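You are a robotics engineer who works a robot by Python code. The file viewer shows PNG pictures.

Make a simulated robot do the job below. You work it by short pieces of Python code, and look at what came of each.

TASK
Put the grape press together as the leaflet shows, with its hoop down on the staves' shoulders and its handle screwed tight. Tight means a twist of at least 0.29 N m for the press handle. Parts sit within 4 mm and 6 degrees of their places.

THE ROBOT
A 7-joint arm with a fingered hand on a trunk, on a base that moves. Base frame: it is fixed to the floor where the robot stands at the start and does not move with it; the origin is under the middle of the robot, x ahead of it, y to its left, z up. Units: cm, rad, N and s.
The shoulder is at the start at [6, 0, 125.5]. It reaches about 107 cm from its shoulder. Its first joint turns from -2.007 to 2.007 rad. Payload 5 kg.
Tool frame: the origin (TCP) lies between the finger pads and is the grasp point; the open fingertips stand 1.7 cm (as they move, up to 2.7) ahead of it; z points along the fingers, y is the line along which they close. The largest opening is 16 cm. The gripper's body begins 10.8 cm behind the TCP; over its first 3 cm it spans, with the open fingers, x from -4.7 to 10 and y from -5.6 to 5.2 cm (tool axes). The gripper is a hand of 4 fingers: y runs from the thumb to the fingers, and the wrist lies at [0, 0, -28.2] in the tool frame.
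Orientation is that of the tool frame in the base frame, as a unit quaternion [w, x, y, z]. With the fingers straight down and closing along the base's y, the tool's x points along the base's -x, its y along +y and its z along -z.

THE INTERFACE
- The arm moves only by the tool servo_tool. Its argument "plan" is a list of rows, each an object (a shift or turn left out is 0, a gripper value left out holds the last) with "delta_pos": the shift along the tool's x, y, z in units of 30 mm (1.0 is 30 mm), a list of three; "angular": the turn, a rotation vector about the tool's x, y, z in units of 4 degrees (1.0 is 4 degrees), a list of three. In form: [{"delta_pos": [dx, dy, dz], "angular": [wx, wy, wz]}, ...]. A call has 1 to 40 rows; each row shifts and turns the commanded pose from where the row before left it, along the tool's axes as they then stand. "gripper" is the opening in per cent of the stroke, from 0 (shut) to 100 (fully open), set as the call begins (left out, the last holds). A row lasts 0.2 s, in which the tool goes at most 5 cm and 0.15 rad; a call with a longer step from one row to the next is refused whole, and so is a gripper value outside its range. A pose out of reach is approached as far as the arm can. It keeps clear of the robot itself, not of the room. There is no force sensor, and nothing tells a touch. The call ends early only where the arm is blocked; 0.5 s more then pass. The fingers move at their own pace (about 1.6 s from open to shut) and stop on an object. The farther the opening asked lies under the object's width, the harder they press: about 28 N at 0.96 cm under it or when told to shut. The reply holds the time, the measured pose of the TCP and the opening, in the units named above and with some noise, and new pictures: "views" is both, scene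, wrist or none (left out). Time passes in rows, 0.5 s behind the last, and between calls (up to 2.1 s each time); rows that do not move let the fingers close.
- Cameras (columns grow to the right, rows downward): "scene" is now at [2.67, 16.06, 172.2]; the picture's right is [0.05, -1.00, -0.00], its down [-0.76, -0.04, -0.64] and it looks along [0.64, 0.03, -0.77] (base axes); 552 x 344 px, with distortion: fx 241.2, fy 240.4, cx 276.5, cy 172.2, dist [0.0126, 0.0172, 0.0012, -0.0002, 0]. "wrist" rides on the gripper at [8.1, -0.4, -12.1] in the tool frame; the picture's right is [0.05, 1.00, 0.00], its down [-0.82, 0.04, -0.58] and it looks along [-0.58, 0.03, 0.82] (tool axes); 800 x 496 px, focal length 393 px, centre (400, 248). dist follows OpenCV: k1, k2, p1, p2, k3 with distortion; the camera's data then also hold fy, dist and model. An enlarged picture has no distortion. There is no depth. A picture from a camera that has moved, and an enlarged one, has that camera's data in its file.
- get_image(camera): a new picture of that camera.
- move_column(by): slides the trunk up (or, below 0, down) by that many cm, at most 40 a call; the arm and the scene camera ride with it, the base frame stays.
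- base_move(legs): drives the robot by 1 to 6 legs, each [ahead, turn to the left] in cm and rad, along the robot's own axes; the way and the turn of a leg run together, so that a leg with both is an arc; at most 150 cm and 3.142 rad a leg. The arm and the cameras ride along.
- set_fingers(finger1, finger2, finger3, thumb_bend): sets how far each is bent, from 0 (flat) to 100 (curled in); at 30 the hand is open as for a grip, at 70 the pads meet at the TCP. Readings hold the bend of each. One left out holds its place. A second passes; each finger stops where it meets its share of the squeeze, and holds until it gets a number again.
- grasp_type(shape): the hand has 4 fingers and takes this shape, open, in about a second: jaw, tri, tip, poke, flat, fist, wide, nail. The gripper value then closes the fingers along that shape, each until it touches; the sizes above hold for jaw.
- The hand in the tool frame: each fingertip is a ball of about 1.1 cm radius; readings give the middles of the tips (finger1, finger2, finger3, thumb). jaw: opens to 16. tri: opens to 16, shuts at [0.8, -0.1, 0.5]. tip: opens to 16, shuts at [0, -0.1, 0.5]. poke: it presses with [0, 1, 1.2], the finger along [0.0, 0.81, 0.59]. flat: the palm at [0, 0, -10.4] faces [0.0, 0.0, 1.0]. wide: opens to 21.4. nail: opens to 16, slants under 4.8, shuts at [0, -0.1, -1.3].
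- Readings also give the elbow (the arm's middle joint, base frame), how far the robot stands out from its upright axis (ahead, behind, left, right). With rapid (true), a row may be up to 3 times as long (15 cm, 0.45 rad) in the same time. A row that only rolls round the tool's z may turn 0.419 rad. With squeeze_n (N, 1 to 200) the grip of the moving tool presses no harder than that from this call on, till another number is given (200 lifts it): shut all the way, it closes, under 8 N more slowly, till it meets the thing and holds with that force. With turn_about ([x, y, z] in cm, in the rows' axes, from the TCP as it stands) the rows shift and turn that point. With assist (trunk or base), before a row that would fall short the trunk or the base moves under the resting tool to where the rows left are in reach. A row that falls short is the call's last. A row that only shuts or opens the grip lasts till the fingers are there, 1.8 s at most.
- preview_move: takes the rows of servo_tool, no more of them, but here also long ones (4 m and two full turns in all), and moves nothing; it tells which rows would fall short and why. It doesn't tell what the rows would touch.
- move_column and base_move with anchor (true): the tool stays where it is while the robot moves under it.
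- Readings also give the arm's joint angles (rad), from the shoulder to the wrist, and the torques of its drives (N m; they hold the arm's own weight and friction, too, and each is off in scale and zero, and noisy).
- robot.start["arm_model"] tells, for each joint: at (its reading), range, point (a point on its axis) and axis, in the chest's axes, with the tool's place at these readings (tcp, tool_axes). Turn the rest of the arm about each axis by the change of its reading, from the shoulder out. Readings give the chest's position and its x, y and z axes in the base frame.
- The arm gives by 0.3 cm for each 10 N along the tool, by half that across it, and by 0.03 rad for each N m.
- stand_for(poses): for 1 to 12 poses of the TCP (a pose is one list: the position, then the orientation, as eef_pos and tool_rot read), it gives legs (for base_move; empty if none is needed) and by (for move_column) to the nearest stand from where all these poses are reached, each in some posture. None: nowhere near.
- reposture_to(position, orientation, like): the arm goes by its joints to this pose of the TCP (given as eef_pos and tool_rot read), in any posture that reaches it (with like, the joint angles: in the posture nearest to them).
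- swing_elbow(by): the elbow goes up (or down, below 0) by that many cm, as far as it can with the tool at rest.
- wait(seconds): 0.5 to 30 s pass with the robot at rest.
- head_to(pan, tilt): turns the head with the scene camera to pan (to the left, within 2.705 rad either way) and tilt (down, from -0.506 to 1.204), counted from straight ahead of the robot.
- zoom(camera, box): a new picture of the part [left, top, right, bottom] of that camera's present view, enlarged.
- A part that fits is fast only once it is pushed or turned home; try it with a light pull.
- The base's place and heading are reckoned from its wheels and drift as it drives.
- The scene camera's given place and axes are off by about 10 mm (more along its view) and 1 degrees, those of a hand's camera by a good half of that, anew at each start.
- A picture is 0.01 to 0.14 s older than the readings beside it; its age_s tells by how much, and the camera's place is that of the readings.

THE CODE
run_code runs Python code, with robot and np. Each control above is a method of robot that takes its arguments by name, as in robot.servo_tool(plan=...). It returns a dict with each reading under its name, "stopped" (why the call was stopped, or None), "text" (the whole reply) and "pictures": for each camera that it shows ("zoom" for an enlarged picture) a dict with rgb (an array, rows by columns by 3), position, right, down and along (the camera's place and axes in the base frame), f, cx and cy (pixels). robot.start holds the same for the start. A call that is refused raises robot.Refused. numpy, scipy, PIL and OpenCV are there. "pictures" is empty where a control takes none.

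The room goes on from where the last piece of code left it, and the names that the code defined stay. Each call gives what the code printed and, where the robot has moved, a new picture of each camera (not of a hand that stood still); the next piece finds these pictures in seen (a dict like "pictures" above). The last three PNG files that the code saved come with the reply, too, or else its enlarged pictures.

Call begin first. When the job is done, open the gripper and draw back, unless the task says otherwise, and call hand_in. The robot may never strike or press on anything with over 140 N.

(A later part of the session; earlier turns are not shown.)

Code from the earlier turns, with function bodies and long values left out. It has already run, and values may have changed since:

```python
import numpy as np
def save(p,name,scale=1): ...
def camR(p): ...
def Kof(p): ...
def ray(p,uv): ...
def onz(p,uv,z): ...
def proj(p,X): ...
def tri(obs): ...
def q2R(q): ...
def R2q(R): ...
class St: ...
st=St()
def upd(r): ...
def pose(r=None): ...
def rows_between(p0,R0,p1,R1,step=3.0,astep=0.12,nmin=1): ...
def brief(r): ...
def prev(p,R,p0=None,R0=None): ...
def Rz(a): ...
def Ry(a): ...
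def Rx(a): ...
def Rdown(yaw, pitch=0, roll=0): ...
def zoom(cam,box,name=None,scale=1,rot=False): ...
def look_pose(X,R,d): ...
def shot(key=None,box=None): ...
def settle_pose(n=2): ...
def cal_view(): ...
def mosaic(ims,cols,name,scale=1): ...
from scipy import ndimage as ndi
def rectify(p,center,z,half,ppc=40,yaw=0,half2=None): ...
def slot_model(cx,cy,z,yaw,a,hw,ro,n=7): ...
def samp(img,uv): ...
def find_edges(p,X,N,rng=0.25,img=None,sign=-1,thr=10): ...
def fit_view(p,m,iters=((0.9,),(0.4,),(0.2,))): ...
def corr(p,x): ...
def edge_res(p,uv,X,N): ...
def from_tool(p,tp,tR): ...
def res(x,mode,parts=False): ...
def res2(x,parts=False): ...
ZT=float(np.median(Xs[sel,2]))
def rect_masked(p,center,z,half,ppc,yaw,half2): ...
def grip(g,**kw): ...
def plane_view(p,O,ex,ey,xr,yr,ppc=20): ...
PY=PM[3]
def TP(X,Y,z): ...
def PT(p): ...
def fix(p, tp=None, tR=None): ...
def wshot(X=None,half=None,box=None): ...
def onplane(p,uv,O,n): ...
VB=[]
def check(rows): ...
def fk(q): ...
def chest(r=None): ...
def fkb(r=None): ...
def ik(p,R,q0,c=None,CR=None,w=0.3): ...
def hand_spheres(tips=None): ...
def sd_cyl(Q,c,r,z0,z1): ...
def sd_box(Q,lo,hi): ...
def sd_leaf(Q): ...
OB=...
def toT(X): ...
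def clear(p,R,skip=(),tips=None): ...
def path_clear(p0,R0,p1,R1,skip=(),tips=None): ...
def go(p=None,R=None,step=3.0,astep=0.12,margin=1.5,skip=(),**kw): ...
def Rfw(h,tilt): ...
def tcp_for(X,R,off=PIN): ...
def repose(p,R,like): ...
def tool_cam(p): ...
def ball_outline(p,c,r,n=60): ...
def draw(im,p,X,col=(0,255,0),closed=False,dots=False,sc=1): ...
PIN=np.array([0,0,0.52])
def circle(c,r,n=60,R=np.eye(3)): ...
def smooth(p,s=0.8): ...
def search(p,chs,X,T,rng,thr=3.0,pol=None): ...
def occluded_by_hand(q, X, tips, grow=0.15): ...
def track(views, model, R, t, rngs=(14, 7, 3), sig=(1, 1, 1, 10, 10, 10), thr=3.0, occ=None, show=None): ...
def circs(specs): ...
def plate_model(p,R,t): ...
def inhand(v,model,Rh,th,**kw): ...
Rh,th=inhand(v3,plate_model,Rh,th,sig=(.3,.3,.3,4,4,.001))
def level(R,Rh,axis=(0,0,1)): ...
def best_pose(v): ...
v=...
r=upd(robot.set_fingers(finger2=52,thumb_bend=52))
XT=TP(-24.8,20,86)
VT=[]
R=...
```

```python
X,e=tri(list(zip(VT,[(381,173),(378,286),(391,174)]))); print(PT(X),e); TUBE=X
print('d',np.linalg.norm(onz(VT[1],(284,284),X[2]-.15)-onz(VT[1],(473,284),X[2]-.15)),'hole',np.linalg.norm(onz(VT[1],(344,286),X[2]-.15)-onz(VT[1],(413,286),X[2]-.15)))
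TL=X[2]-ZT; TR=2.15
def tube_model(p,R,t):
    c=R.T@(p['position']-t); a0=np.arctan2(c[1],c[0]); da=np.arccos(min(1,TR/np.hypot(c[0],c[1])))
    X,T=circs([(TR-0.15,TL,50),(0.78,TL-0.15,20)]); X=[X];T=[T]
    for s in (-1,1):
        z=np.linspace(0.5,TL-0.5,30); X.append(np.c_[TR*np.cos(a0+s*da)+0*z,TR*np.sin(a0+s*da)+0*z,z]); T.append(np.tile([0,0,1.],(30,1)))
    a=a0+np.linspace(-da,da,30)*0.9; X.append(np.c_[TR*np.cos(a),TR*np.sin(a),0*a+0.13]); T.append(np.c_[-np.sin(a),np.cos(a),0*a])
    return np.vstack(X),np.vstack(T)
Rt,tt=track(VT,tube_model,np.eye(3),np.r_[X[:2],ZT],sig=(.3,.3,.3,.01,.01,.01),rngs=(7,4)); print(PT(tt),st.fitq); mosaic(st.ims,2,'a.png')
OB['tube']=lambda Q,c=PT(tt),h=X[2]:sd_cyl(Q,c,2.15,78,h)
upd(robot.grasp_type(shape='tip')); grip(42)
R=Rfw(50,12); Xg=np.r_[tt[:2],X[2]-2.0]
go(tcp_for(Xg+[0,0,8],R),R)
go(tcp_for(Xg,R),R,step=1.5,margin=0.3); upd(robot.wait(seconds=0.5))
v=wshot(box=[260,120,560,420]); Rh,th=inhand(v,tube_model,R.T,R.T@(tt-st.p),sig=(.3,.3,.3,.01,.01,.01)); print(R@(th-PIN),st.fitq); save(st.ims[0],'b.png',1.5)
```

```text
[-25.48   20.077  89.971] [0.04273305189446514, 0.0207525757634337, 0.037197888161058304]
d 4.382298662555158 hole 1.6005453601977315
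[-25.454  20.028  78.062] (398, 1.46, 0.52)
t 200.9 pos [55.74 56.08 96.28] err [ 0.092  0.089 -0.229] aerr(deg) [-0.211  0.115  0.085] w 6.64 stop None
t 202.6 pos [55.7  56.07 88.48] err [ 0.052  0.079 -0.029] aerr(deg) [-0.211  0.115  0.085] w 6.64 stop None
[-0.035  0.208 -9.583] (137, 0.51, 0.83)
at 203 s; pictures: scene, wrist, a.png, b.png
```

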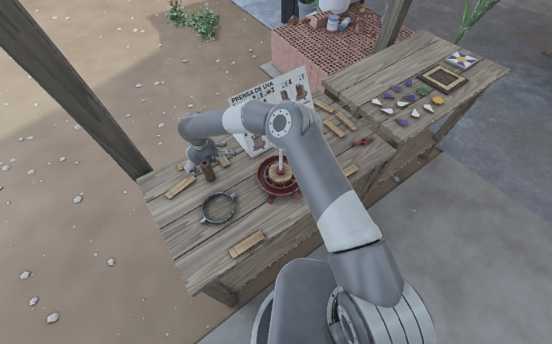

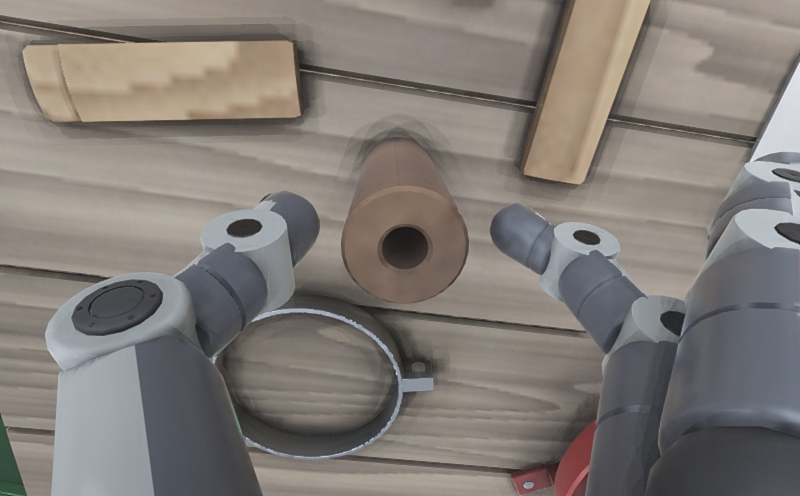

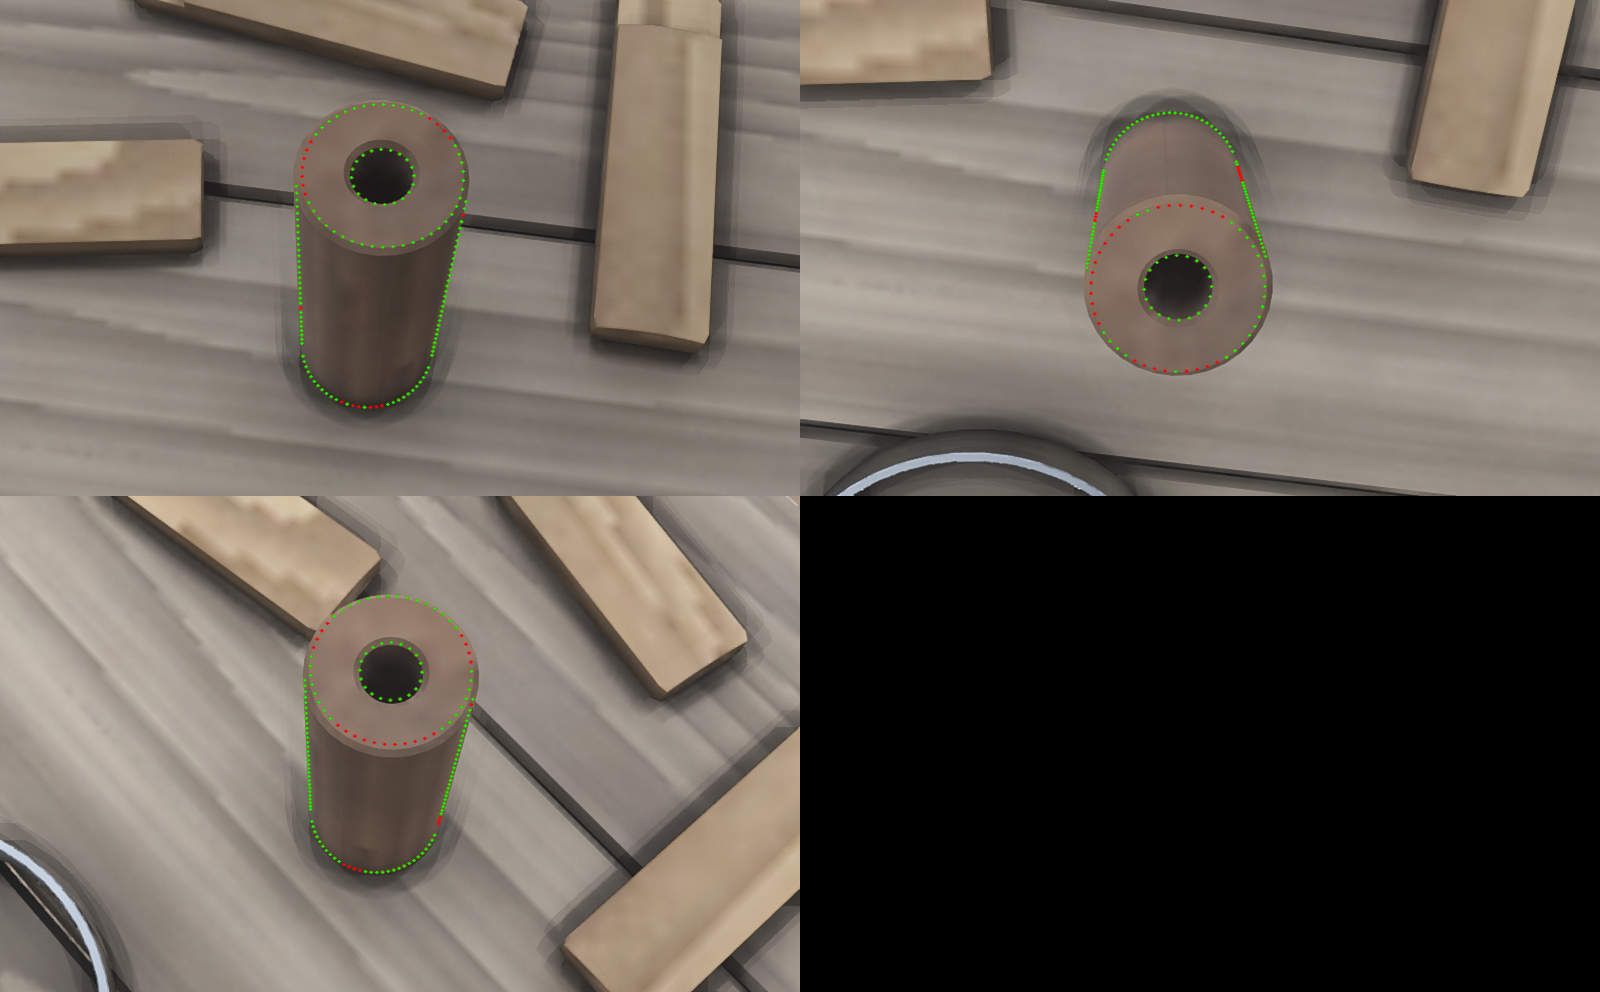

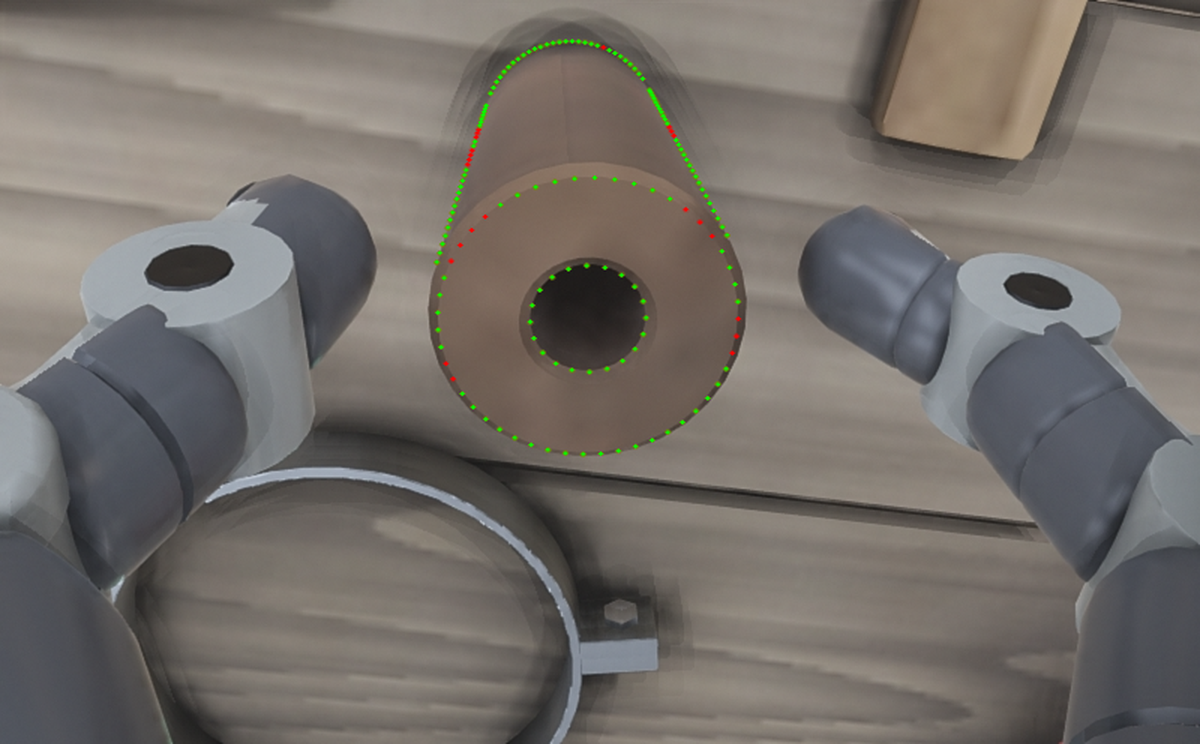

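```python
TR=2.2; TL=12.0
def tube_model(p,R,t):
    c=R.T@(p['position']-t); a0=np.arctan2(c[1],c[0]); da=np.arccos(min(1,TR/np.hypot(c[0],c[1])))
    X,T=circs([(TR,TL-0.16,50),(0.8,TL-0.15,24)]); X=[X];T=[T]
    for s in (-1,1):
        z=np.linspace(0.5,TL-0.5,30); X.append(np.c_[TR*np.cos(a0+s*da)+0*z,TR*np.sin(a0+s*da)+0*z,z]); T.append(np.tile([0,0,1.],(30,1)))
    a=a0+np.linspace(-da,da,30)*0.9; X.append(np.c_[TR*np.cos(a),TR*np.sin(a),0*a+0.16]); T.append(np.c_[-np.sin(a),np.cos(a),0*a])
    return np.vstack(X),np.vstack(T)
Rh,th=inhand(v,tube_model,R.T,R.T@(tt-st.p),sig=(.3,.3,.3,.01,.01,.01)); d=R@(th-PIN); print(d,st.fitq)
go(st.p+[d[0],d[1],0],margin=0)
r=grip(0,squeeze_n=20); upd(robot.wait(seconds=1.0)); print(st.last['width'],st.last['fingertips'])
del OB['tube']
go(st.p+[0,0,2],step=0.7); upd(robot.wait(seconds=0.7)); print(st.last['width'],st.last['fingertips'])
v=wshot(box=[260,120,560,420]); Rh,th=inhand(v,tube_model,R.T,PIN+R.T@[0,0,d[2]],sig=(.3,.3,.3,3,3,.01)); print(R@(th-PIN),R@Rh[:,2],st.fitq,st.sd); save(st.ims[0],'b.png',1.5)
```

```text
[-0.109  0.095 -9.916] (151, 0.26, 0.91)
t 203.5 pos [55.51 55.98 88.43] err [-0.03  -0.106 -0.079] aerr(deg) [-0.211  0.115  0.085] w 6.64 stop None
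3.79 [[2.96, 10.62, -0.1], [-0.03, 2.84, 0.58], [-2.97, 9.51, 0.41], [0.01, -3.09, 0.39]]
t 207.6 pos [55.68 56.08 90.25] err [ 0.14  -0.006 -0.259] aerr(deg) [-0.163  0.012  0.079] w 3.79 stop None
3.79 [[2.96, 10.62, -0.1], [-0.03, 2.84, 0.58], [-2.97, 9.51, 0.41], [0.01, -3.09, 0.39]]
[-0.061  0.072 -9.78 ] [ 0.001 -0.007  1.   ] (133, 0.19, 0.95) [0.021 0.018 0.032 0.102 0.119 0.01 ]
at 208 s; pictures: scene, wrist, b.png
```

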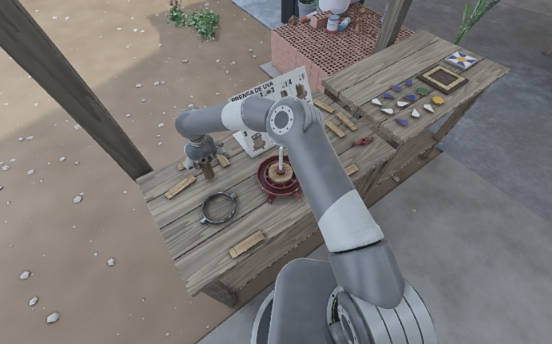

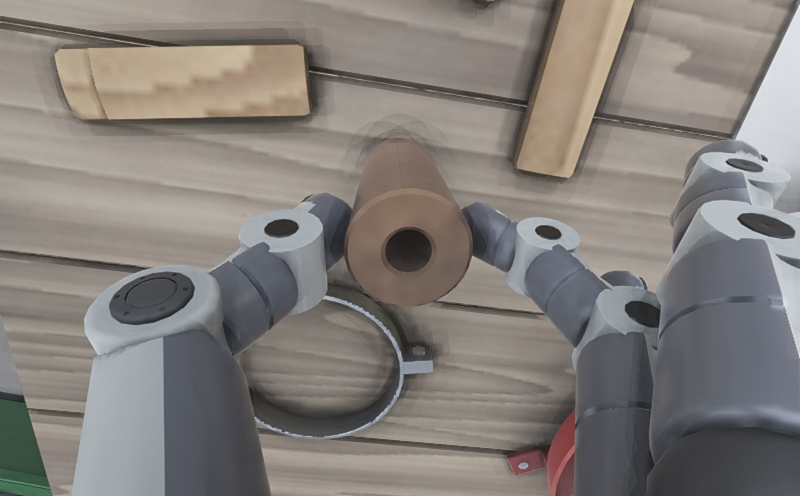

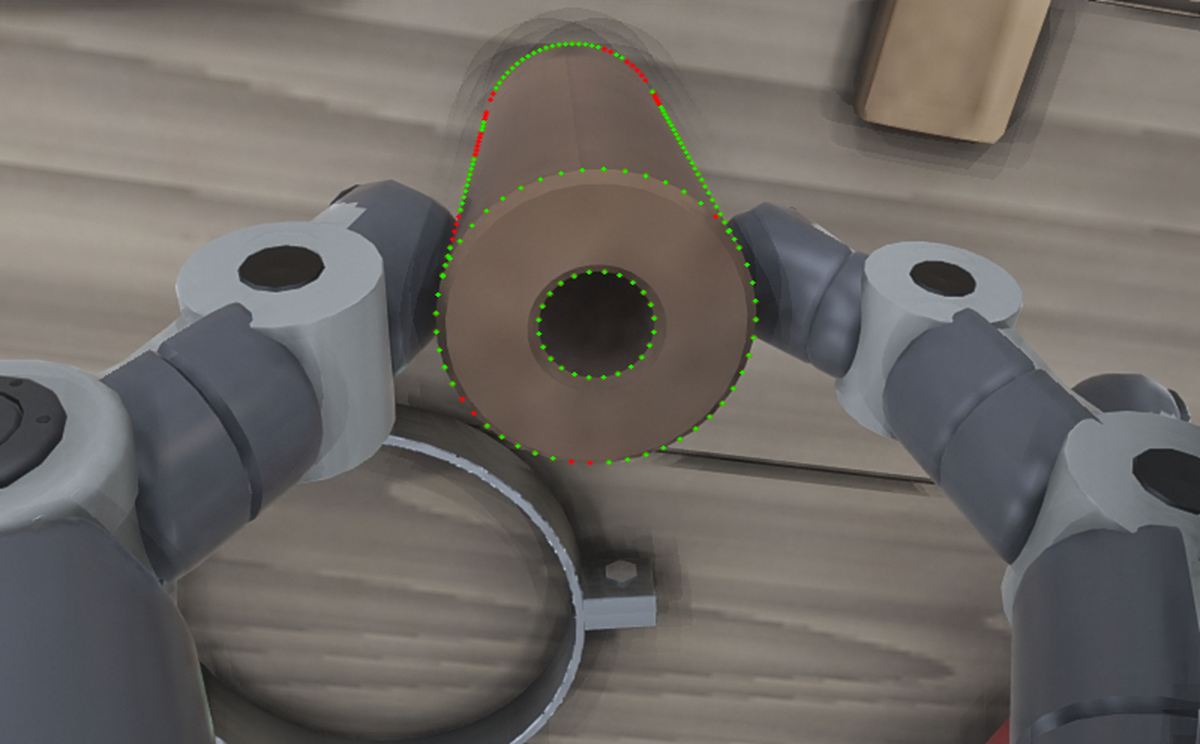

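```python
def force(r0,r1,pt=PIN):
    p,R,pts,axs=fk(r1['joint angles']); X=p+R@pt; c,CR=chest(r1)
    J=np.cross(axs,X-pts)/100; w=1/np.array([.3,.4,.3,.3,.05,.05,.04])
    d=np.array(r1['joint torques'])-r0['joint torques']
    A=np.vstack([J*w[:,None],np.eye(3)/10]); F=np.linalg.lstsq(A,np.r_[-d*w,0,0,0],rcond=None)[0]
    return CR@F
st.held=np.array([[*(th+Rh@[0,0,z]),2.3] for z in (2,5,8,10)])
go(TP(-22,10,116),R)
R=level(Rfw(24,12),Rh); go(TP(0,0,105)-R@th,R); upd(robot.wait(seconds=0.5))
v=wshot(box=[260,120,560,420]); Rh,th=inhand(v,tube_model,Rh,th,sig=(.3,.3,.3,3,3,.01),rngs=(7,3)); print(R@(th-PIN),R@Rh[:,2],st.fitq)
R=level(R,Rh)
for z in (102.7,101.5,100.5):
    r0=st.last
    go(TP(0,0,z)-R@th,R,step=0.5,skip=('held',)); upd(robot.wait(seconds=0.5))
    v=wshot(box=[260,120,560,420]); R2,t2=inhand(v,tube_model,Rh,th,sig=(.3,.3,.3,3,3,.01),rngs=(7,3)); bp,bR=best_pose(v)
    F=force(r0,st.last); print(z,'shift',bR@(t2-th),'axis',bR@R2[:,2],'bottom',PT(bp+bR@t2),st.fitq,'F',F)
    if np.linalg.norm(t2-th)>0.3 or (z<102 and F[2]>4): break
save(st.ims[0],'a.png')
```

```text
t 210.8 pos [ 50.82  46.97 115.77] err [-0.004  0.267 -0.23 ] aerr(deg) [-0.077 -0.2    0.173] w 3.77 stop None
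t 213.0 pos [ 58.86  23.89 115.29] err [-0.04   0.008  0.001] aerr(deg) [-0.056 -0.095  0.092] w 3.77 stop None
[-0.046  0.056 -9.775] [ 0.001 -0.002  1.   ] (146, 0.22, 0.96)
t 214.9 pos [ 58.85  23.73 112.98] err [-0.04  -0.142 -0.004] aerr(deg) [-0.035 -0.072  0.08 ] w 3.77 stop None
102.7 shift [-0.003 -0.004 -0.001] axis [0.001 0.002 1.   ] bottom [  0.082  -0.008 102.597] (144, 0.2, 0.99) F [-0.15  -0.256 -0.083]
t 216.5 pos [ 58.96  23.99 111.65] err [ 0.07   0.118 -0.134] aerr(deg) [0.041 0.061 0.205] w 3.77 stop None
101.5 shift [-0.002 -0.002 -0.001] axis [0.001 0.001 1.   ] bottom [ -0.022   0.112 101.363] (143, 0.2, 0.97) F [ 0.248  0.214 -0.573]
t 217.6 pos [ 58.9   23.92 110.82] err [0.01  0.048 0.036] aerr(deg) [-0.094  0.149  0.196] w 3.77 stop None
100.5 shift [-0.002 -0.005 -0.002] axis [0.002 0.001 1.   ] bottom [ -0.139   0.032 100.543] (148, 0.19, 0.98) F [ 0.258  0.013 -0.253]
at 218 s; pictures: scene, wrist, a.png
```

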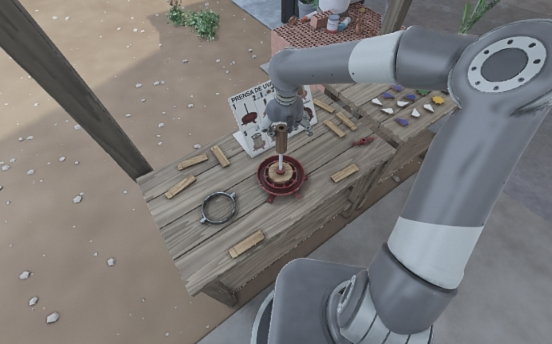

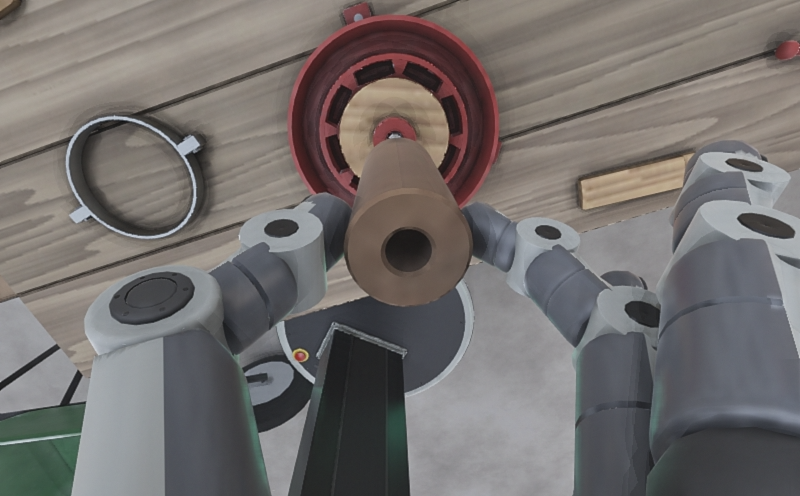

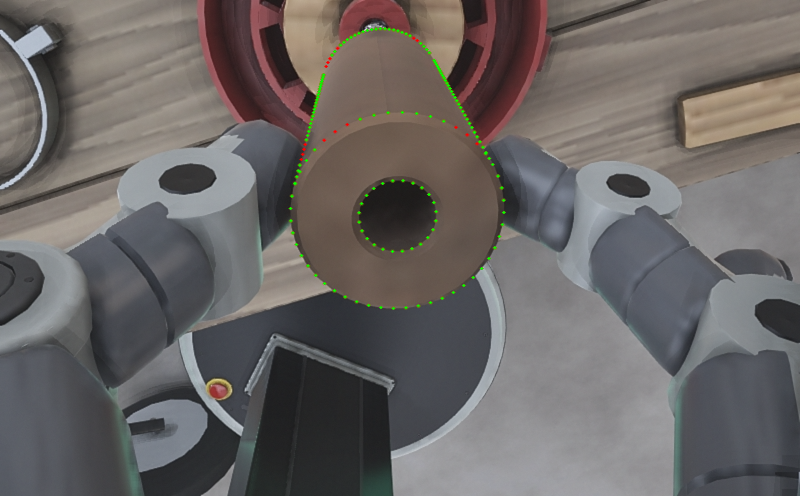

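```python
for z in (96,92,88.5,87.7,87.4,87.15):
    r0=st.last
    go(TP(0,0,z)-R@th,R,step=0.8,skip=('held',),margin=0.3); upd(robot.wait(seconds=0.5))
    v=wshot(box=[260,120,560,420]); R2,t2=inhand(v,tube_model,Rh,th,sig=(.3,.3,.3,3,3,.01),rngs=(7,3)); bp,bR=best_pose(v)
    F=force(r0,st.last); print(z,'shift',bR@(t2-th),'axis',bR@R2[:,2],'bottom',PT(bp+bR@t2),st.fitq,'F',F)
    if np.linalg.norm(t2-th)>0.3 or (z<88 and F[2]>2): break
save(st.ims[0],'a.png')
```

```text
t 219.8 pos [ 58.9   23.91 106.2 ] err [ 0.01   0.038 -0.084] aerr(deg) [-0.106  0.147  0.307] w 3.77 stop None
96 shift [-0.005 -0.01  -0.01 ] axis [0.001 0.002 1.   ] bottom [ 0.004  0.003 95.978] (146, 0.16, 0.99) F [ 0.525  0.397 -0.798]
t 221.6 pos [ 58.81  23.87 102.11] err [-0.08  -0.002 -0.174] aerr(deg) [-0.218  0.239  0.075] w 3.77 stop None
92 shift [-0.003 -0.01  -0.012] axis [0.003 0.003 1.   ] bottom [-0.081 -0.055 91.9  ] (147, 0.14, 1.0) F [ 0.221  0.014 -0.911]
t 223.5 pos [58.96 23.94 98.8 ] err [0.07  0.068 0.016] aerr(deg) [-0.07   0.037  0.194] w 3.77 stop None
88.5 shift [-0.009 -0.007  0.001] axis [0.002 0.    1.   ] bottom [-0.01   0.069 88.546] (119, 0.17, 0.95) F [ 0.606  0.294 -0.71 ]
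t 224.5 pos [59.04 23.97 97.89] err [ 0.15   0.098 -0.094] aerr(deg) [-0.083  0.151  0.084] w 3.77 stop None
87.7 shift [ 0.002 -0.003 -0.002] axis [0.003 0.001 1.   ] bottom [ 0.008  0.078 87.652] (124, 0.15, 0.96) F [-0.215 -0.168 -0.302]
t 225.6 pos [59.02 23.86 97.83] err [ 0.13  -0.012  0.146] aerr(deg) [-0.059  0.039  0.082] w 3.77 stop None
87.4 shift [0.018 0.004 0.011] axis [-0.001  0.001  1.   ] bottom [-0.038  0.024 87.427] (123, 0.15, 0.94) F [0.33  0.283 0.789]
t 226.3 pos [58.87 23.98 97.65] err [-0.02   0.108  0.216] aerr(deg) [-0.147 -0.096  0.069] w 3.8 stop None
87.15 shift [ 0.003 -0.02   0.054] axis [-0.002  0.001  1.   ] bottom [-0.031  0.037 87.422] (122, 0.16, 0.97) F [-0.173 -0.46   4.28 ]
at 227 s; pictures: scene, wrist, a.png
```

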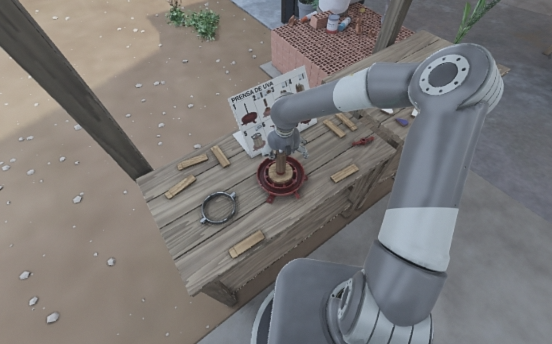

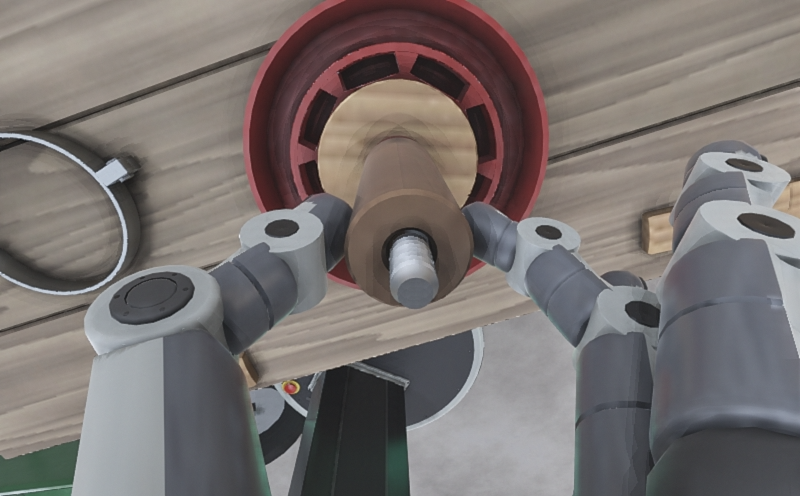

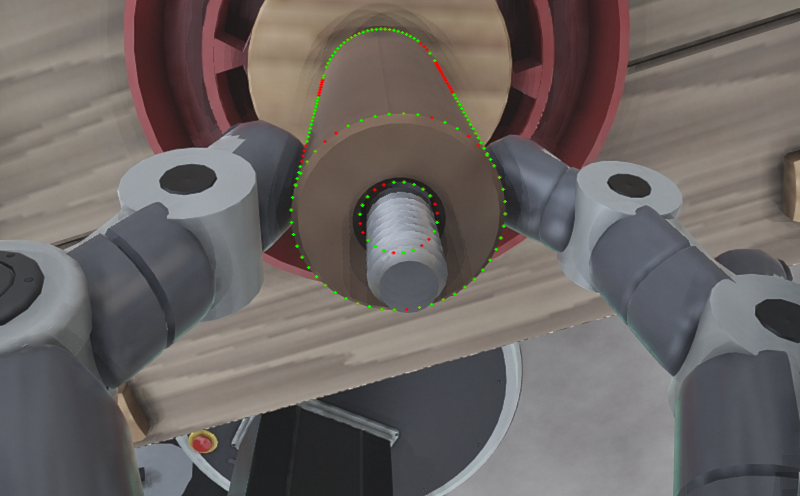

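```python
grip(50); st.held=np.zeros((0,4))
OB['tube']=lambda Q:sd_cyl(Q,(0,0),2.2,85,99.4)
go(st.p+[0,0,14],margin=0.3)
from scipy.spatial import ConvexHull
SP=dict(L=14.25,Ls=12.0,hw=1.9,Ro=6.93,Rt=6.63,a=5.48,cb=0.14,hb=0.27,ct=0.28,ht=0.46)
def ring(hw,Rr,a,ins,z,n=8):
    y=np.linspace(-(hw-ins),hw-ins,n+1); P_=np.c_[np.sqrt((Rr-ins)**2-y*y)-a,y,0*y+z]
    return np.vstack([P_,[[ins,hw-ins,z],[ins,-(hw-ins),z]]])
def build_stave(s):
    A=[ring(s['hw'],s['Ro'],s['a'],s['cb'],0),ring(s['hw'],s['Ro'],s['a'],0,s['hb']),ring(s['hw'],s['Ro'],s['a'],0,s['Ls'])]
    B=[ring(s['hw'],s['Rt'],s['a'],0,s['Ls']),ring(s['hw'],s['Rt'],s['a'],0,s['L']-s['ht']),ring(s['hw'],s['Rt'],s['a'],s['ct'],s['L'])]
    X=[];T=[];N1=[];N2=[];K=[];H=[]
    for pi,rs in enumerate((A,B)):
        m=len(rs[0]); H.append(ConvexHull(np.vstack(rs)).equations)
        def fn(l,i):
            n=np.cross(rs[l][(i+1)%m]-rs[l][i%m],rs[l+1][i%m]-rs[l][i%m]); return n/np.linalg.norm(n)
        def add(p,q,n1,n2,cnt,k):
            for u in (np.arange(cnt)+0.5)/cnt: X.append(p+(q-p)*u);T.append((q-p)/np.linalg.norm(q-p));N1.append(n1);N2.append(n2);K.append(k)
        for l in range(3):
            for i in range(m):
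                if pi==1 and l==0: continue
                if pi==0 and l==2 and i>=m-3: continue
                n1=np.array([0,0,-1.]) if l==0 else fn(l-1,i); n2=np.array([0,0,1.]) if l==2 else fn(l,i)
                cnt=2 if i<m-3 else (12 if i==m-2 else 4)
                add(rs[l][i],rs[l][(i+1)%m],n1,n2,cnt,2 if (pi==0 and l==2) else 0)
        for l in range(2):
            for i in range(m):
                ln=rs[l+1][i][2]-rs[l][i][2]; corner=i in (0,m-3,m-2,m-1)
                add(rs[l][i],rs[l+1][i],fn(l,i-1),fn(l,i),(30 if ln>5 else 6 if ln>1 else 1),1 if corner else 0)
    return dict(X=np.array(X),T=np.array(T),N1=np.array(N1),N2=np.array(N2),K=np.array(K),H=H)
def ray_hits(H,o,X):
    d=X-o; num=-(H[:,:3]@o+H[:,3]+0.02); den=d@H[:,:3].T
    with np.errstate(all='ignore'): tt=num[None]/den
    lo=np.where(den<0,tt,-np.inf).max(1); hi=np.where(den>0,tt,np.inf).min(1)
    return (lo<hi)&(lo<1)&(hi>0)
SM=build_stave(SP)
def stave_sel(c,M):
    d=c-M['X']; d/=np.linalg.norm(d,axis=1)[:,None]; a=(d*M['N1']).sum(1); b=(d*M['N2']).sum(1)
    sil=(a>0)!=(b>0); crease=(a>0.15)&(b>0.15)&(M['K']>0)
    ok=sil|crease
    for H in M['H']: ok&=~ray_hits(H,c,M['X'])
    return ok
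def stave_model(p,R,t):
    ok=stave_sel(R.T@(p['position']-t),SM); return SM['X'][ok],SM['T'][ok]
def lying(X,Y,ang):
    # centre in table coords, ang: table-frame direction of the top end
    u=Rz(PY-90+ang)[:,0]; n=np.array([0,0,1.]); return np.c_[n,np.cross(u,n),u],TP(X,Y,ZT)-u*SP['L']/2
Rs,ts=lying(26.55,-14.75,-4)
out=[]
for v in VB[:2]:
    R2,t2=track([v],stave_model,Rs,ts,sig=(.1,.5,.5,3,.3,.3)); print(PT(t2),st.fitq); out+=st.ims
save(out[0],'a.png',1.8); save(out[1],'b.png',1.8)
```

```text
t 229.9 pos [ 59.    23.87 111.38] err [ 0.11  -0.002 -0.054] aerr(deg) [-0.035 -0.072  0.08 ] w 7.88 stop None
[ 19.393 -14.324  78.001] (124, 0.13, 0.92)
[ 19.46  -14.339  78.024] (170, 0.46, 0.88)
at 230 s; pictures: scene, wrist, a.png, b.png
```

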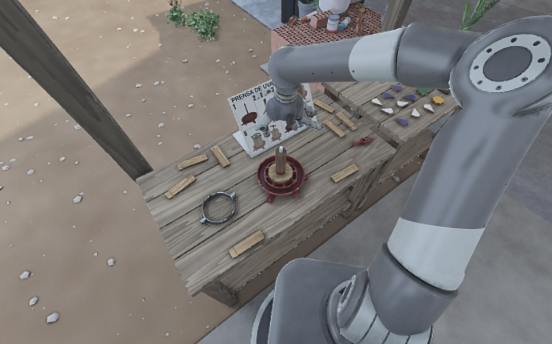

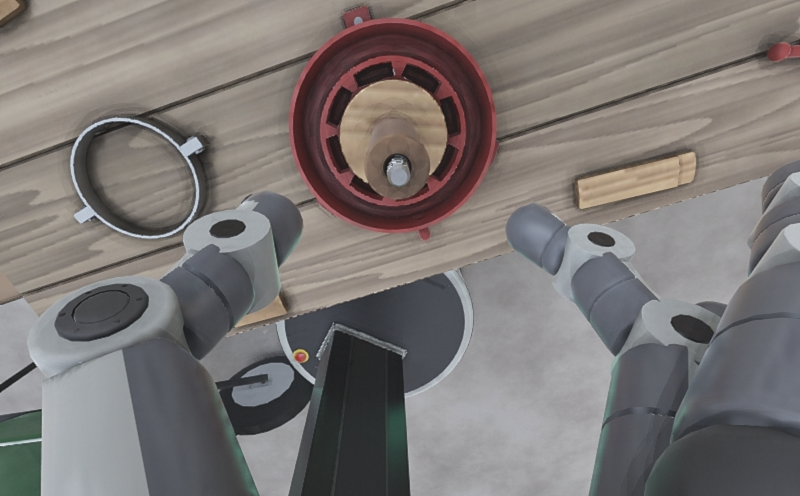

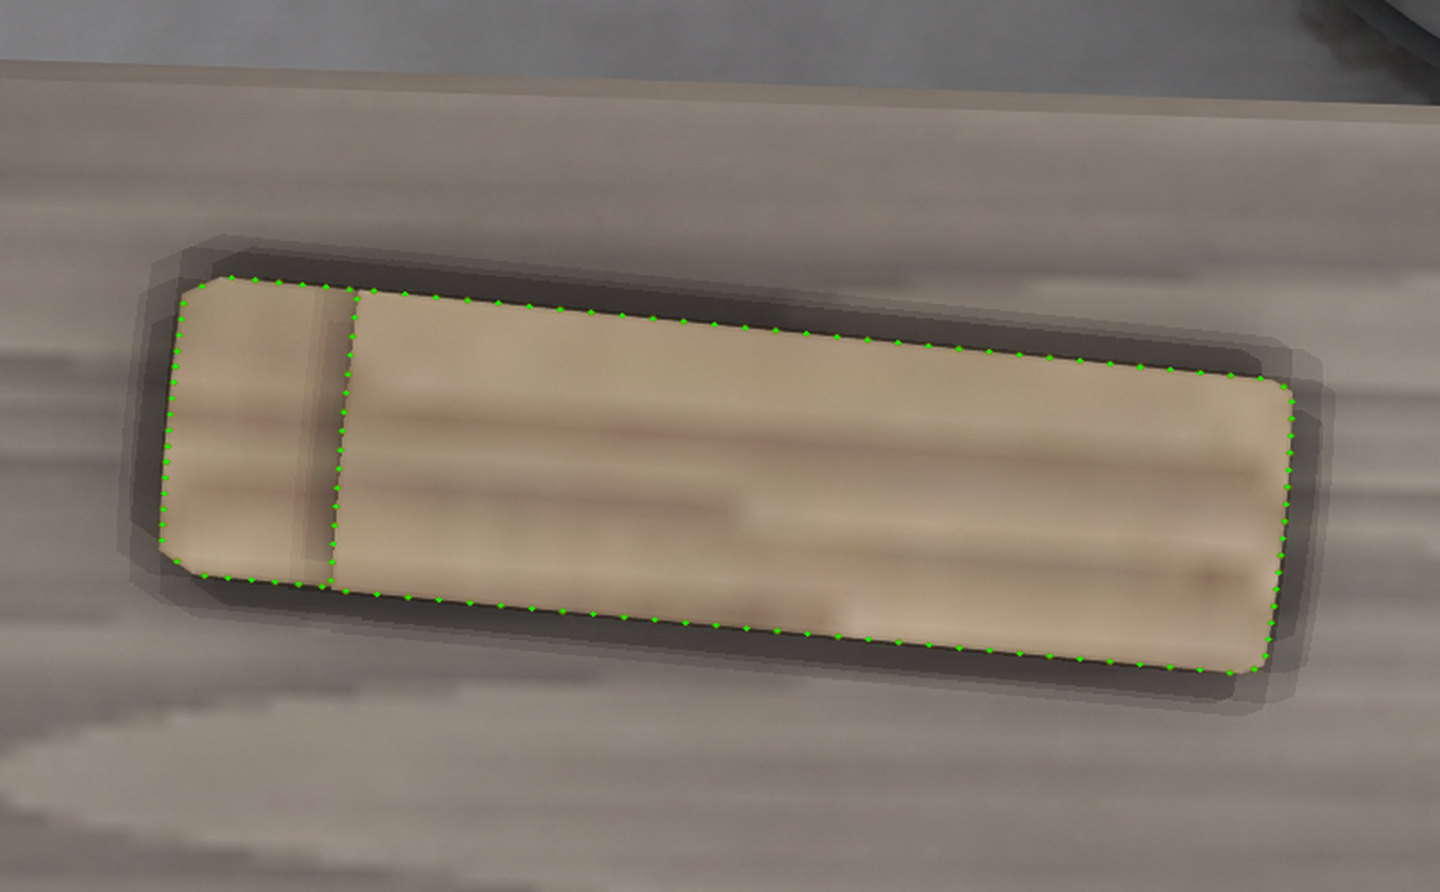

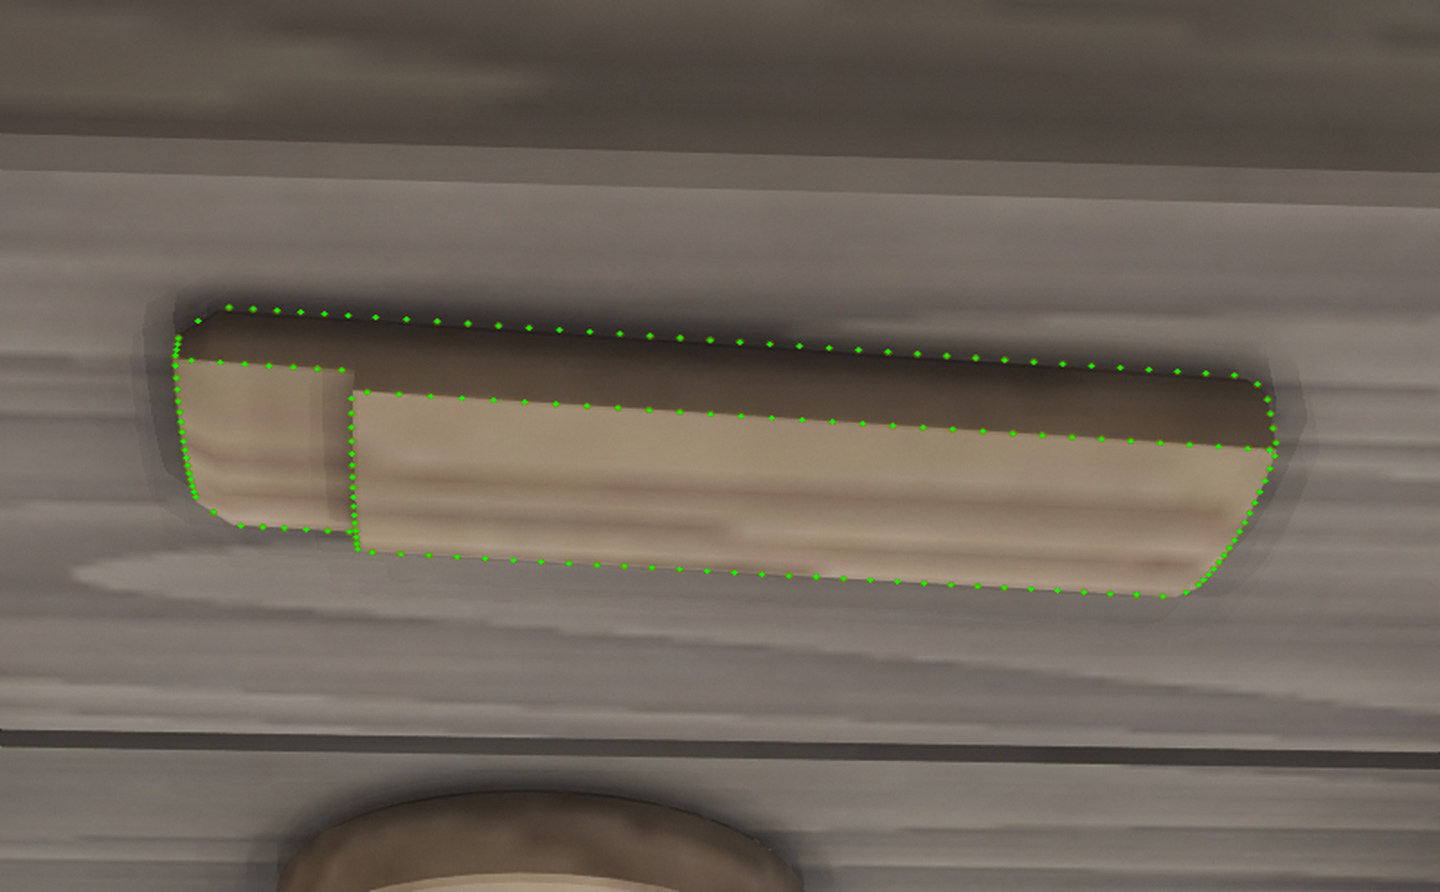

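```python
SP.update(a=5.49,Ro=6.89,Rt=6.59); SM=build_stave(SP)
COM=6.9
def box_of(p,X,pad=12,minw=135):
    uv=proj(p,X); lo=uv.min(0)-pad; hi=uv.max(0)+pad; c=(lo+hi)/2; w=min(800,max(minw,hi[0]-lo[0],(hi[1]-lo[1])/0.62)); h=w*0.62
    c=np.clip(c,[w/2,h/2],[800-w/2,496-h/2]); return [c[0]-w/2,c[1]-h/2,c[0]+w/2,c[1]+h/2]
def zshot(X,pad=12):
    p=fix(shot()[0]); z=fix(shot(box=box_of(p,X,pad))[0]); z['full']=p; return z
def hand_occ(v):
    bp,bR=best_pose(v); q=tool_cam(v['raw']); tips=st.last['fingertips']
    return lambda p,X:occluded_by_hand(q,(X-bp)@bR,tips)
def stave_T(Rs,ts):
    c=PT(ts+Rs[:,2]*SP['L']/2); u=Rz(90-PY)@Rs[:,2]; return np.array([c[0],c[1],np.degrees(np.arctan2(u[1],u[0])),c[2]])
def coarse_lying(v,Rs,ts,dr=1.5,da=6):
    g=ndi.gaussian_filter(v['rgb'][...,0].astype(float),1.5); G=np.hypot(*np.gradient(g)); G=ndi.gaussian_filter(np.minimum(G,6),2.0)
    X,T=stave_model(v,Rs,ts); best=(-1,); c=ts+Rs[:,2]*7
    for a in np.arange(-da,da+.1,1.0):
        R2=Rz(a)@Rs; t2=c-R2[:,2]*7; Xw=X[::2]@R2.T+t2
        D=np.array([[dx,dy,0] for dx in np.arange(-dr,dr+.01,0.12) for dy in np.arange(-dr,dr+.01,0.12)])
        sc=np.nansum(samp(G,proj(v,(Xw[None]+D[:,None]).reshape(-1,3))).reshape(len(D),-1),1); i=sc.argmax()
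        if sc[i]>best[0]: best=(sc[i],R2,t2+D[i])
    return best[1],best[2]
def see_lying(Rs,ts,coarse=True):
    upd(robot.wait(seconds=0.5)); v=zshot(SM['X']@Rs.T+ts,25 if coarse else 12); st.v=v
    if coarse: Rs,ts=coarse_lying(v,Rs,ts)
    Rs,ts=track([v],stave_model,Rs,ts,sig=(.08,.5,.5,3,.2,.2),rngs=(8,4,3),occ=hand_occ(v)); print('stave',stave_T(Rs,ts),st.fitq); return Rs,ts
def grasp_R(Rs,s=-1,tilt=0):
    # s=-1: camera toward the bottom end
    u=Rs[:,2]*s; return Rfw(np.degrees(np.arctan2(u[1],u[0])),tilt)
upd(robot.grasp_type(shape='jaw')); grip(45)
Rs,ts=lying(26.5,-14.8,-4); R=grasp_R(Rs)
go(TP(22,-15,110),Rfw(90,0))
go(ts+Rs[:,2]*COM+R[:,0]*3+[0,0,13],R)
Rs,ts=see_lying(Rs,ts); save(st.ims[0],'a.png',1.5); print(st.last['joint angles'])
```

```text
t 235.7 pos [ 63.49  -2.25 110.12] err [0.004 0.043 0.12 ] aerr(deg) [-0.081 -0.405  0.   ] w 7.14 stop None
t 237.6 pos [64.63 -3.01 91.08] err [-0.054 -0.091  0.138] aerr(deg) [-0.353 -0.215  0.107] w 7.15 stop None
stave [ 26.59  -14.805  -3.999  77.913] (122, 0.36, 0.86)
[0.855, 1.503, 1.353, 1.635, 2.1, -1.609, -2.595]
at 238 s; pictures: scene, wrist, a.png
```

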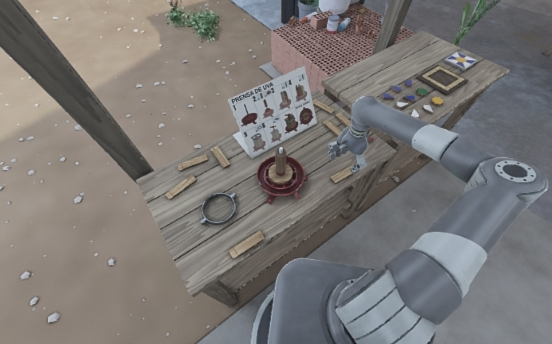

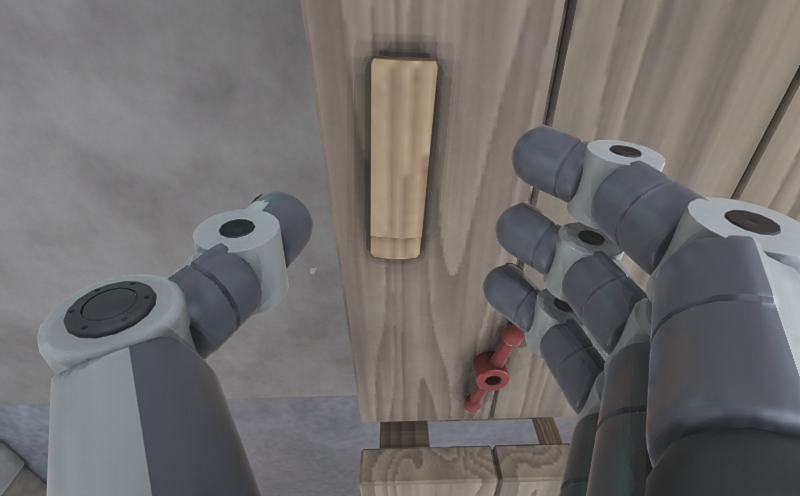

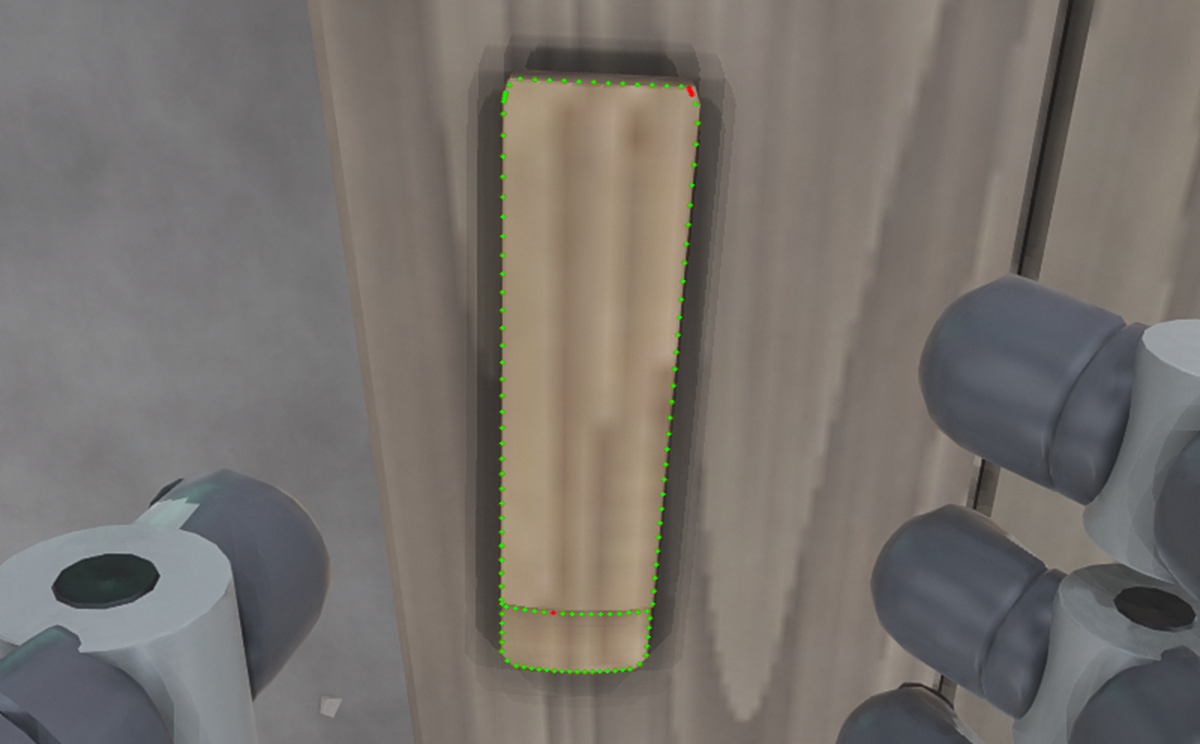

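```python
def touch_down(dirv,maxd,step=0.15,fthr=2.0,pt=PIN,verbose=True):
    dirv=np.array(dirv,float); r0=upd(robot.wait(seconds=0.5)); d=0; F=np.zeros(3)
    while d<maxd-1e-6:
        go(st.p+dirv*step,quiet=True,margin=-9); d+=step; F=force(r0,st.last,pt)
        if verbose: print('  d %.2f z %.2f F'%(d,st.last['eef_pos'][2]),F)
        if -F@dirv>fthr: return True,F
    return False,F
R=grasp_R(Rs); G=ts+Rs[:,2]*COM
grip(34)
go(np.r_[G[:2],ZT+3.5],R,margin=0.3)
go(np.r_[G[:2],ZT+2.3],R,step=0.6,margin=0.3)
print(touch_down([0,0,-1],0.9)); print(st.p[2]-ZT,st.last['fingertips'])
```

```text
t 240.7 pos [66.67 -5.25 81.36] err [-0.005  0.032 -0.082] aerr(deg) [-0.048 -0.104  0.106] w 5.36 stop None
t 241.6 pos [66.71 -5.4  80.33] err [ 0.035 -0.118  0.088] aerr(deg) [-0.201 -0.16  -0.046] w 5.36 stop None
  d 0.15 z 80.08 F [-0.462  0.001 -0.439]
  d 0.30 z 79.96 F [-0.279 -0.061 -0.236]
  d 0.45 z 79.87 F [ 0.749 -0.417  0.558]
  d 0.60 z 79.86 F [-0.036 -0.382  3.762]
(True, array([-0.036, -0.382,  3.762]))
1.6999999999999744 [[3.01, 3.62, 0.6], [0.05, 3.75, 0.58], [-3.01, 3.74, 0.58], [0.04, -4.06, 0.39]]
at 244 s; pictures: scene, wrist
```

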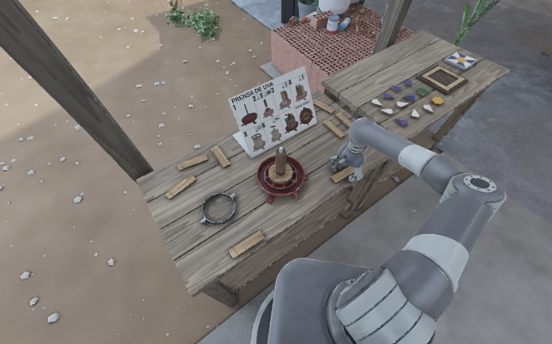

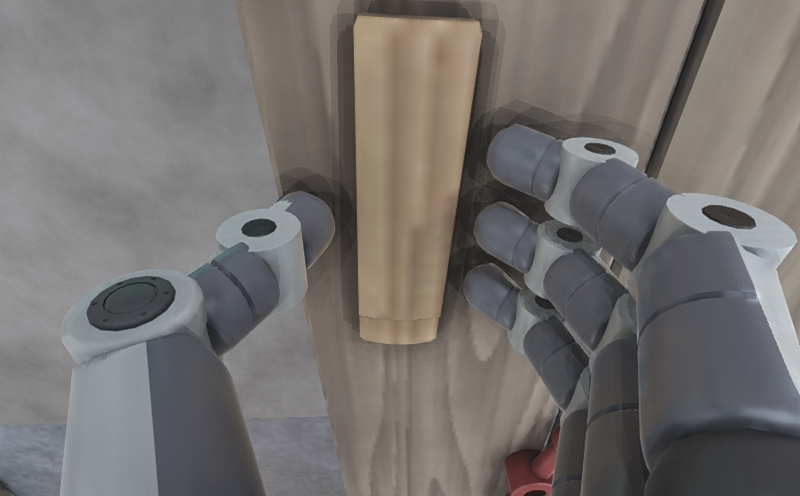

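```python
r0=st.last
r=grip(0,squeeze_n=10); upd(robot.wait(seconds=1.0)); print(st.last['width'],st.last['fingertips'],force(r0,st.last))
bp,bR=pose(); Rh,th=bR.T@Rs,bR.T@(ts-bp)
def see_held(Rh,th,sig=(.3,.3,.3,3,3,5),rngs=(14,7,3),model=None,Xm=None,pad=20):
    q=tool_cam(shot()[0]); Xm=SM['X'] if Xm is None else Xm
    v=wshot(box=box_of(q,Xm@Rh.T+th,pad)); st.v=v
    return inhand(v,model or stave_model,Rh,th,sig=sig,rngs=rngs)
def rep(Rh,th): 
    bp,bR=best_pose(st.v); Rw=bR@Rh; print('held: origin',PT(bp+bR@th),'n',Rz(90-PY)@Rw[:,0],'u',Rz(90-PY)@Rw[:,2],'pinch in stave',Rh.T@(PIN-th),st.fitq,'w',st.last['width'])
Rh,th=see_held(Rh,th); rep(Rh,th)
go(st.p+[0,0,1.7],step=0.5,margin=-9); upd(robot.wait(seconds=1.0)); print(st.last['width'],st.last['fingertips'])
Rh,th=see_held(Rh,th); rep(Rh,th); save(st.ims[0],'a.png',1.5)
```

```text
3.36 [[2.98, 2.57, 0.61], [0.0, 2.45, 0.66], [-3.07, 2.35, 0.55], [-0.05, -3.14, 0.47]] [-1.189 -0.164  0.614]
held: origin [ 19.292 -14.373  77.959] n [-0.009 -0.006  1.   ] u [ 0.996 -0.091  0.008] pinch in stave [ 1.345 -0.312  7.07 ] (98, 0.24, 0.97) w 3.36
t 247.3 pos [66.88 -5.31 81.34] err [ 0.205 -0.028 -0.002] aerr(deg) [-0.145 -0.312  0.106] w 3.35 stop None
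3.35 [[2.98, 2.57, 0.61], [0.0, 2.45, 0.66], [-3.04, 2.4, 0.72], [-0.05, -3.14, 0.47]]
held: origin [ 19.439 -14.369  79.372] n [-0.007  0.007  1.   ] u [ 0.996 -0.09   0.007] pinch in stave [ 1.369 -0.282  7.082] (102, 0.33, 1.0) w 3.35
at 248 s; pictures: scene, wrist, a.png
```

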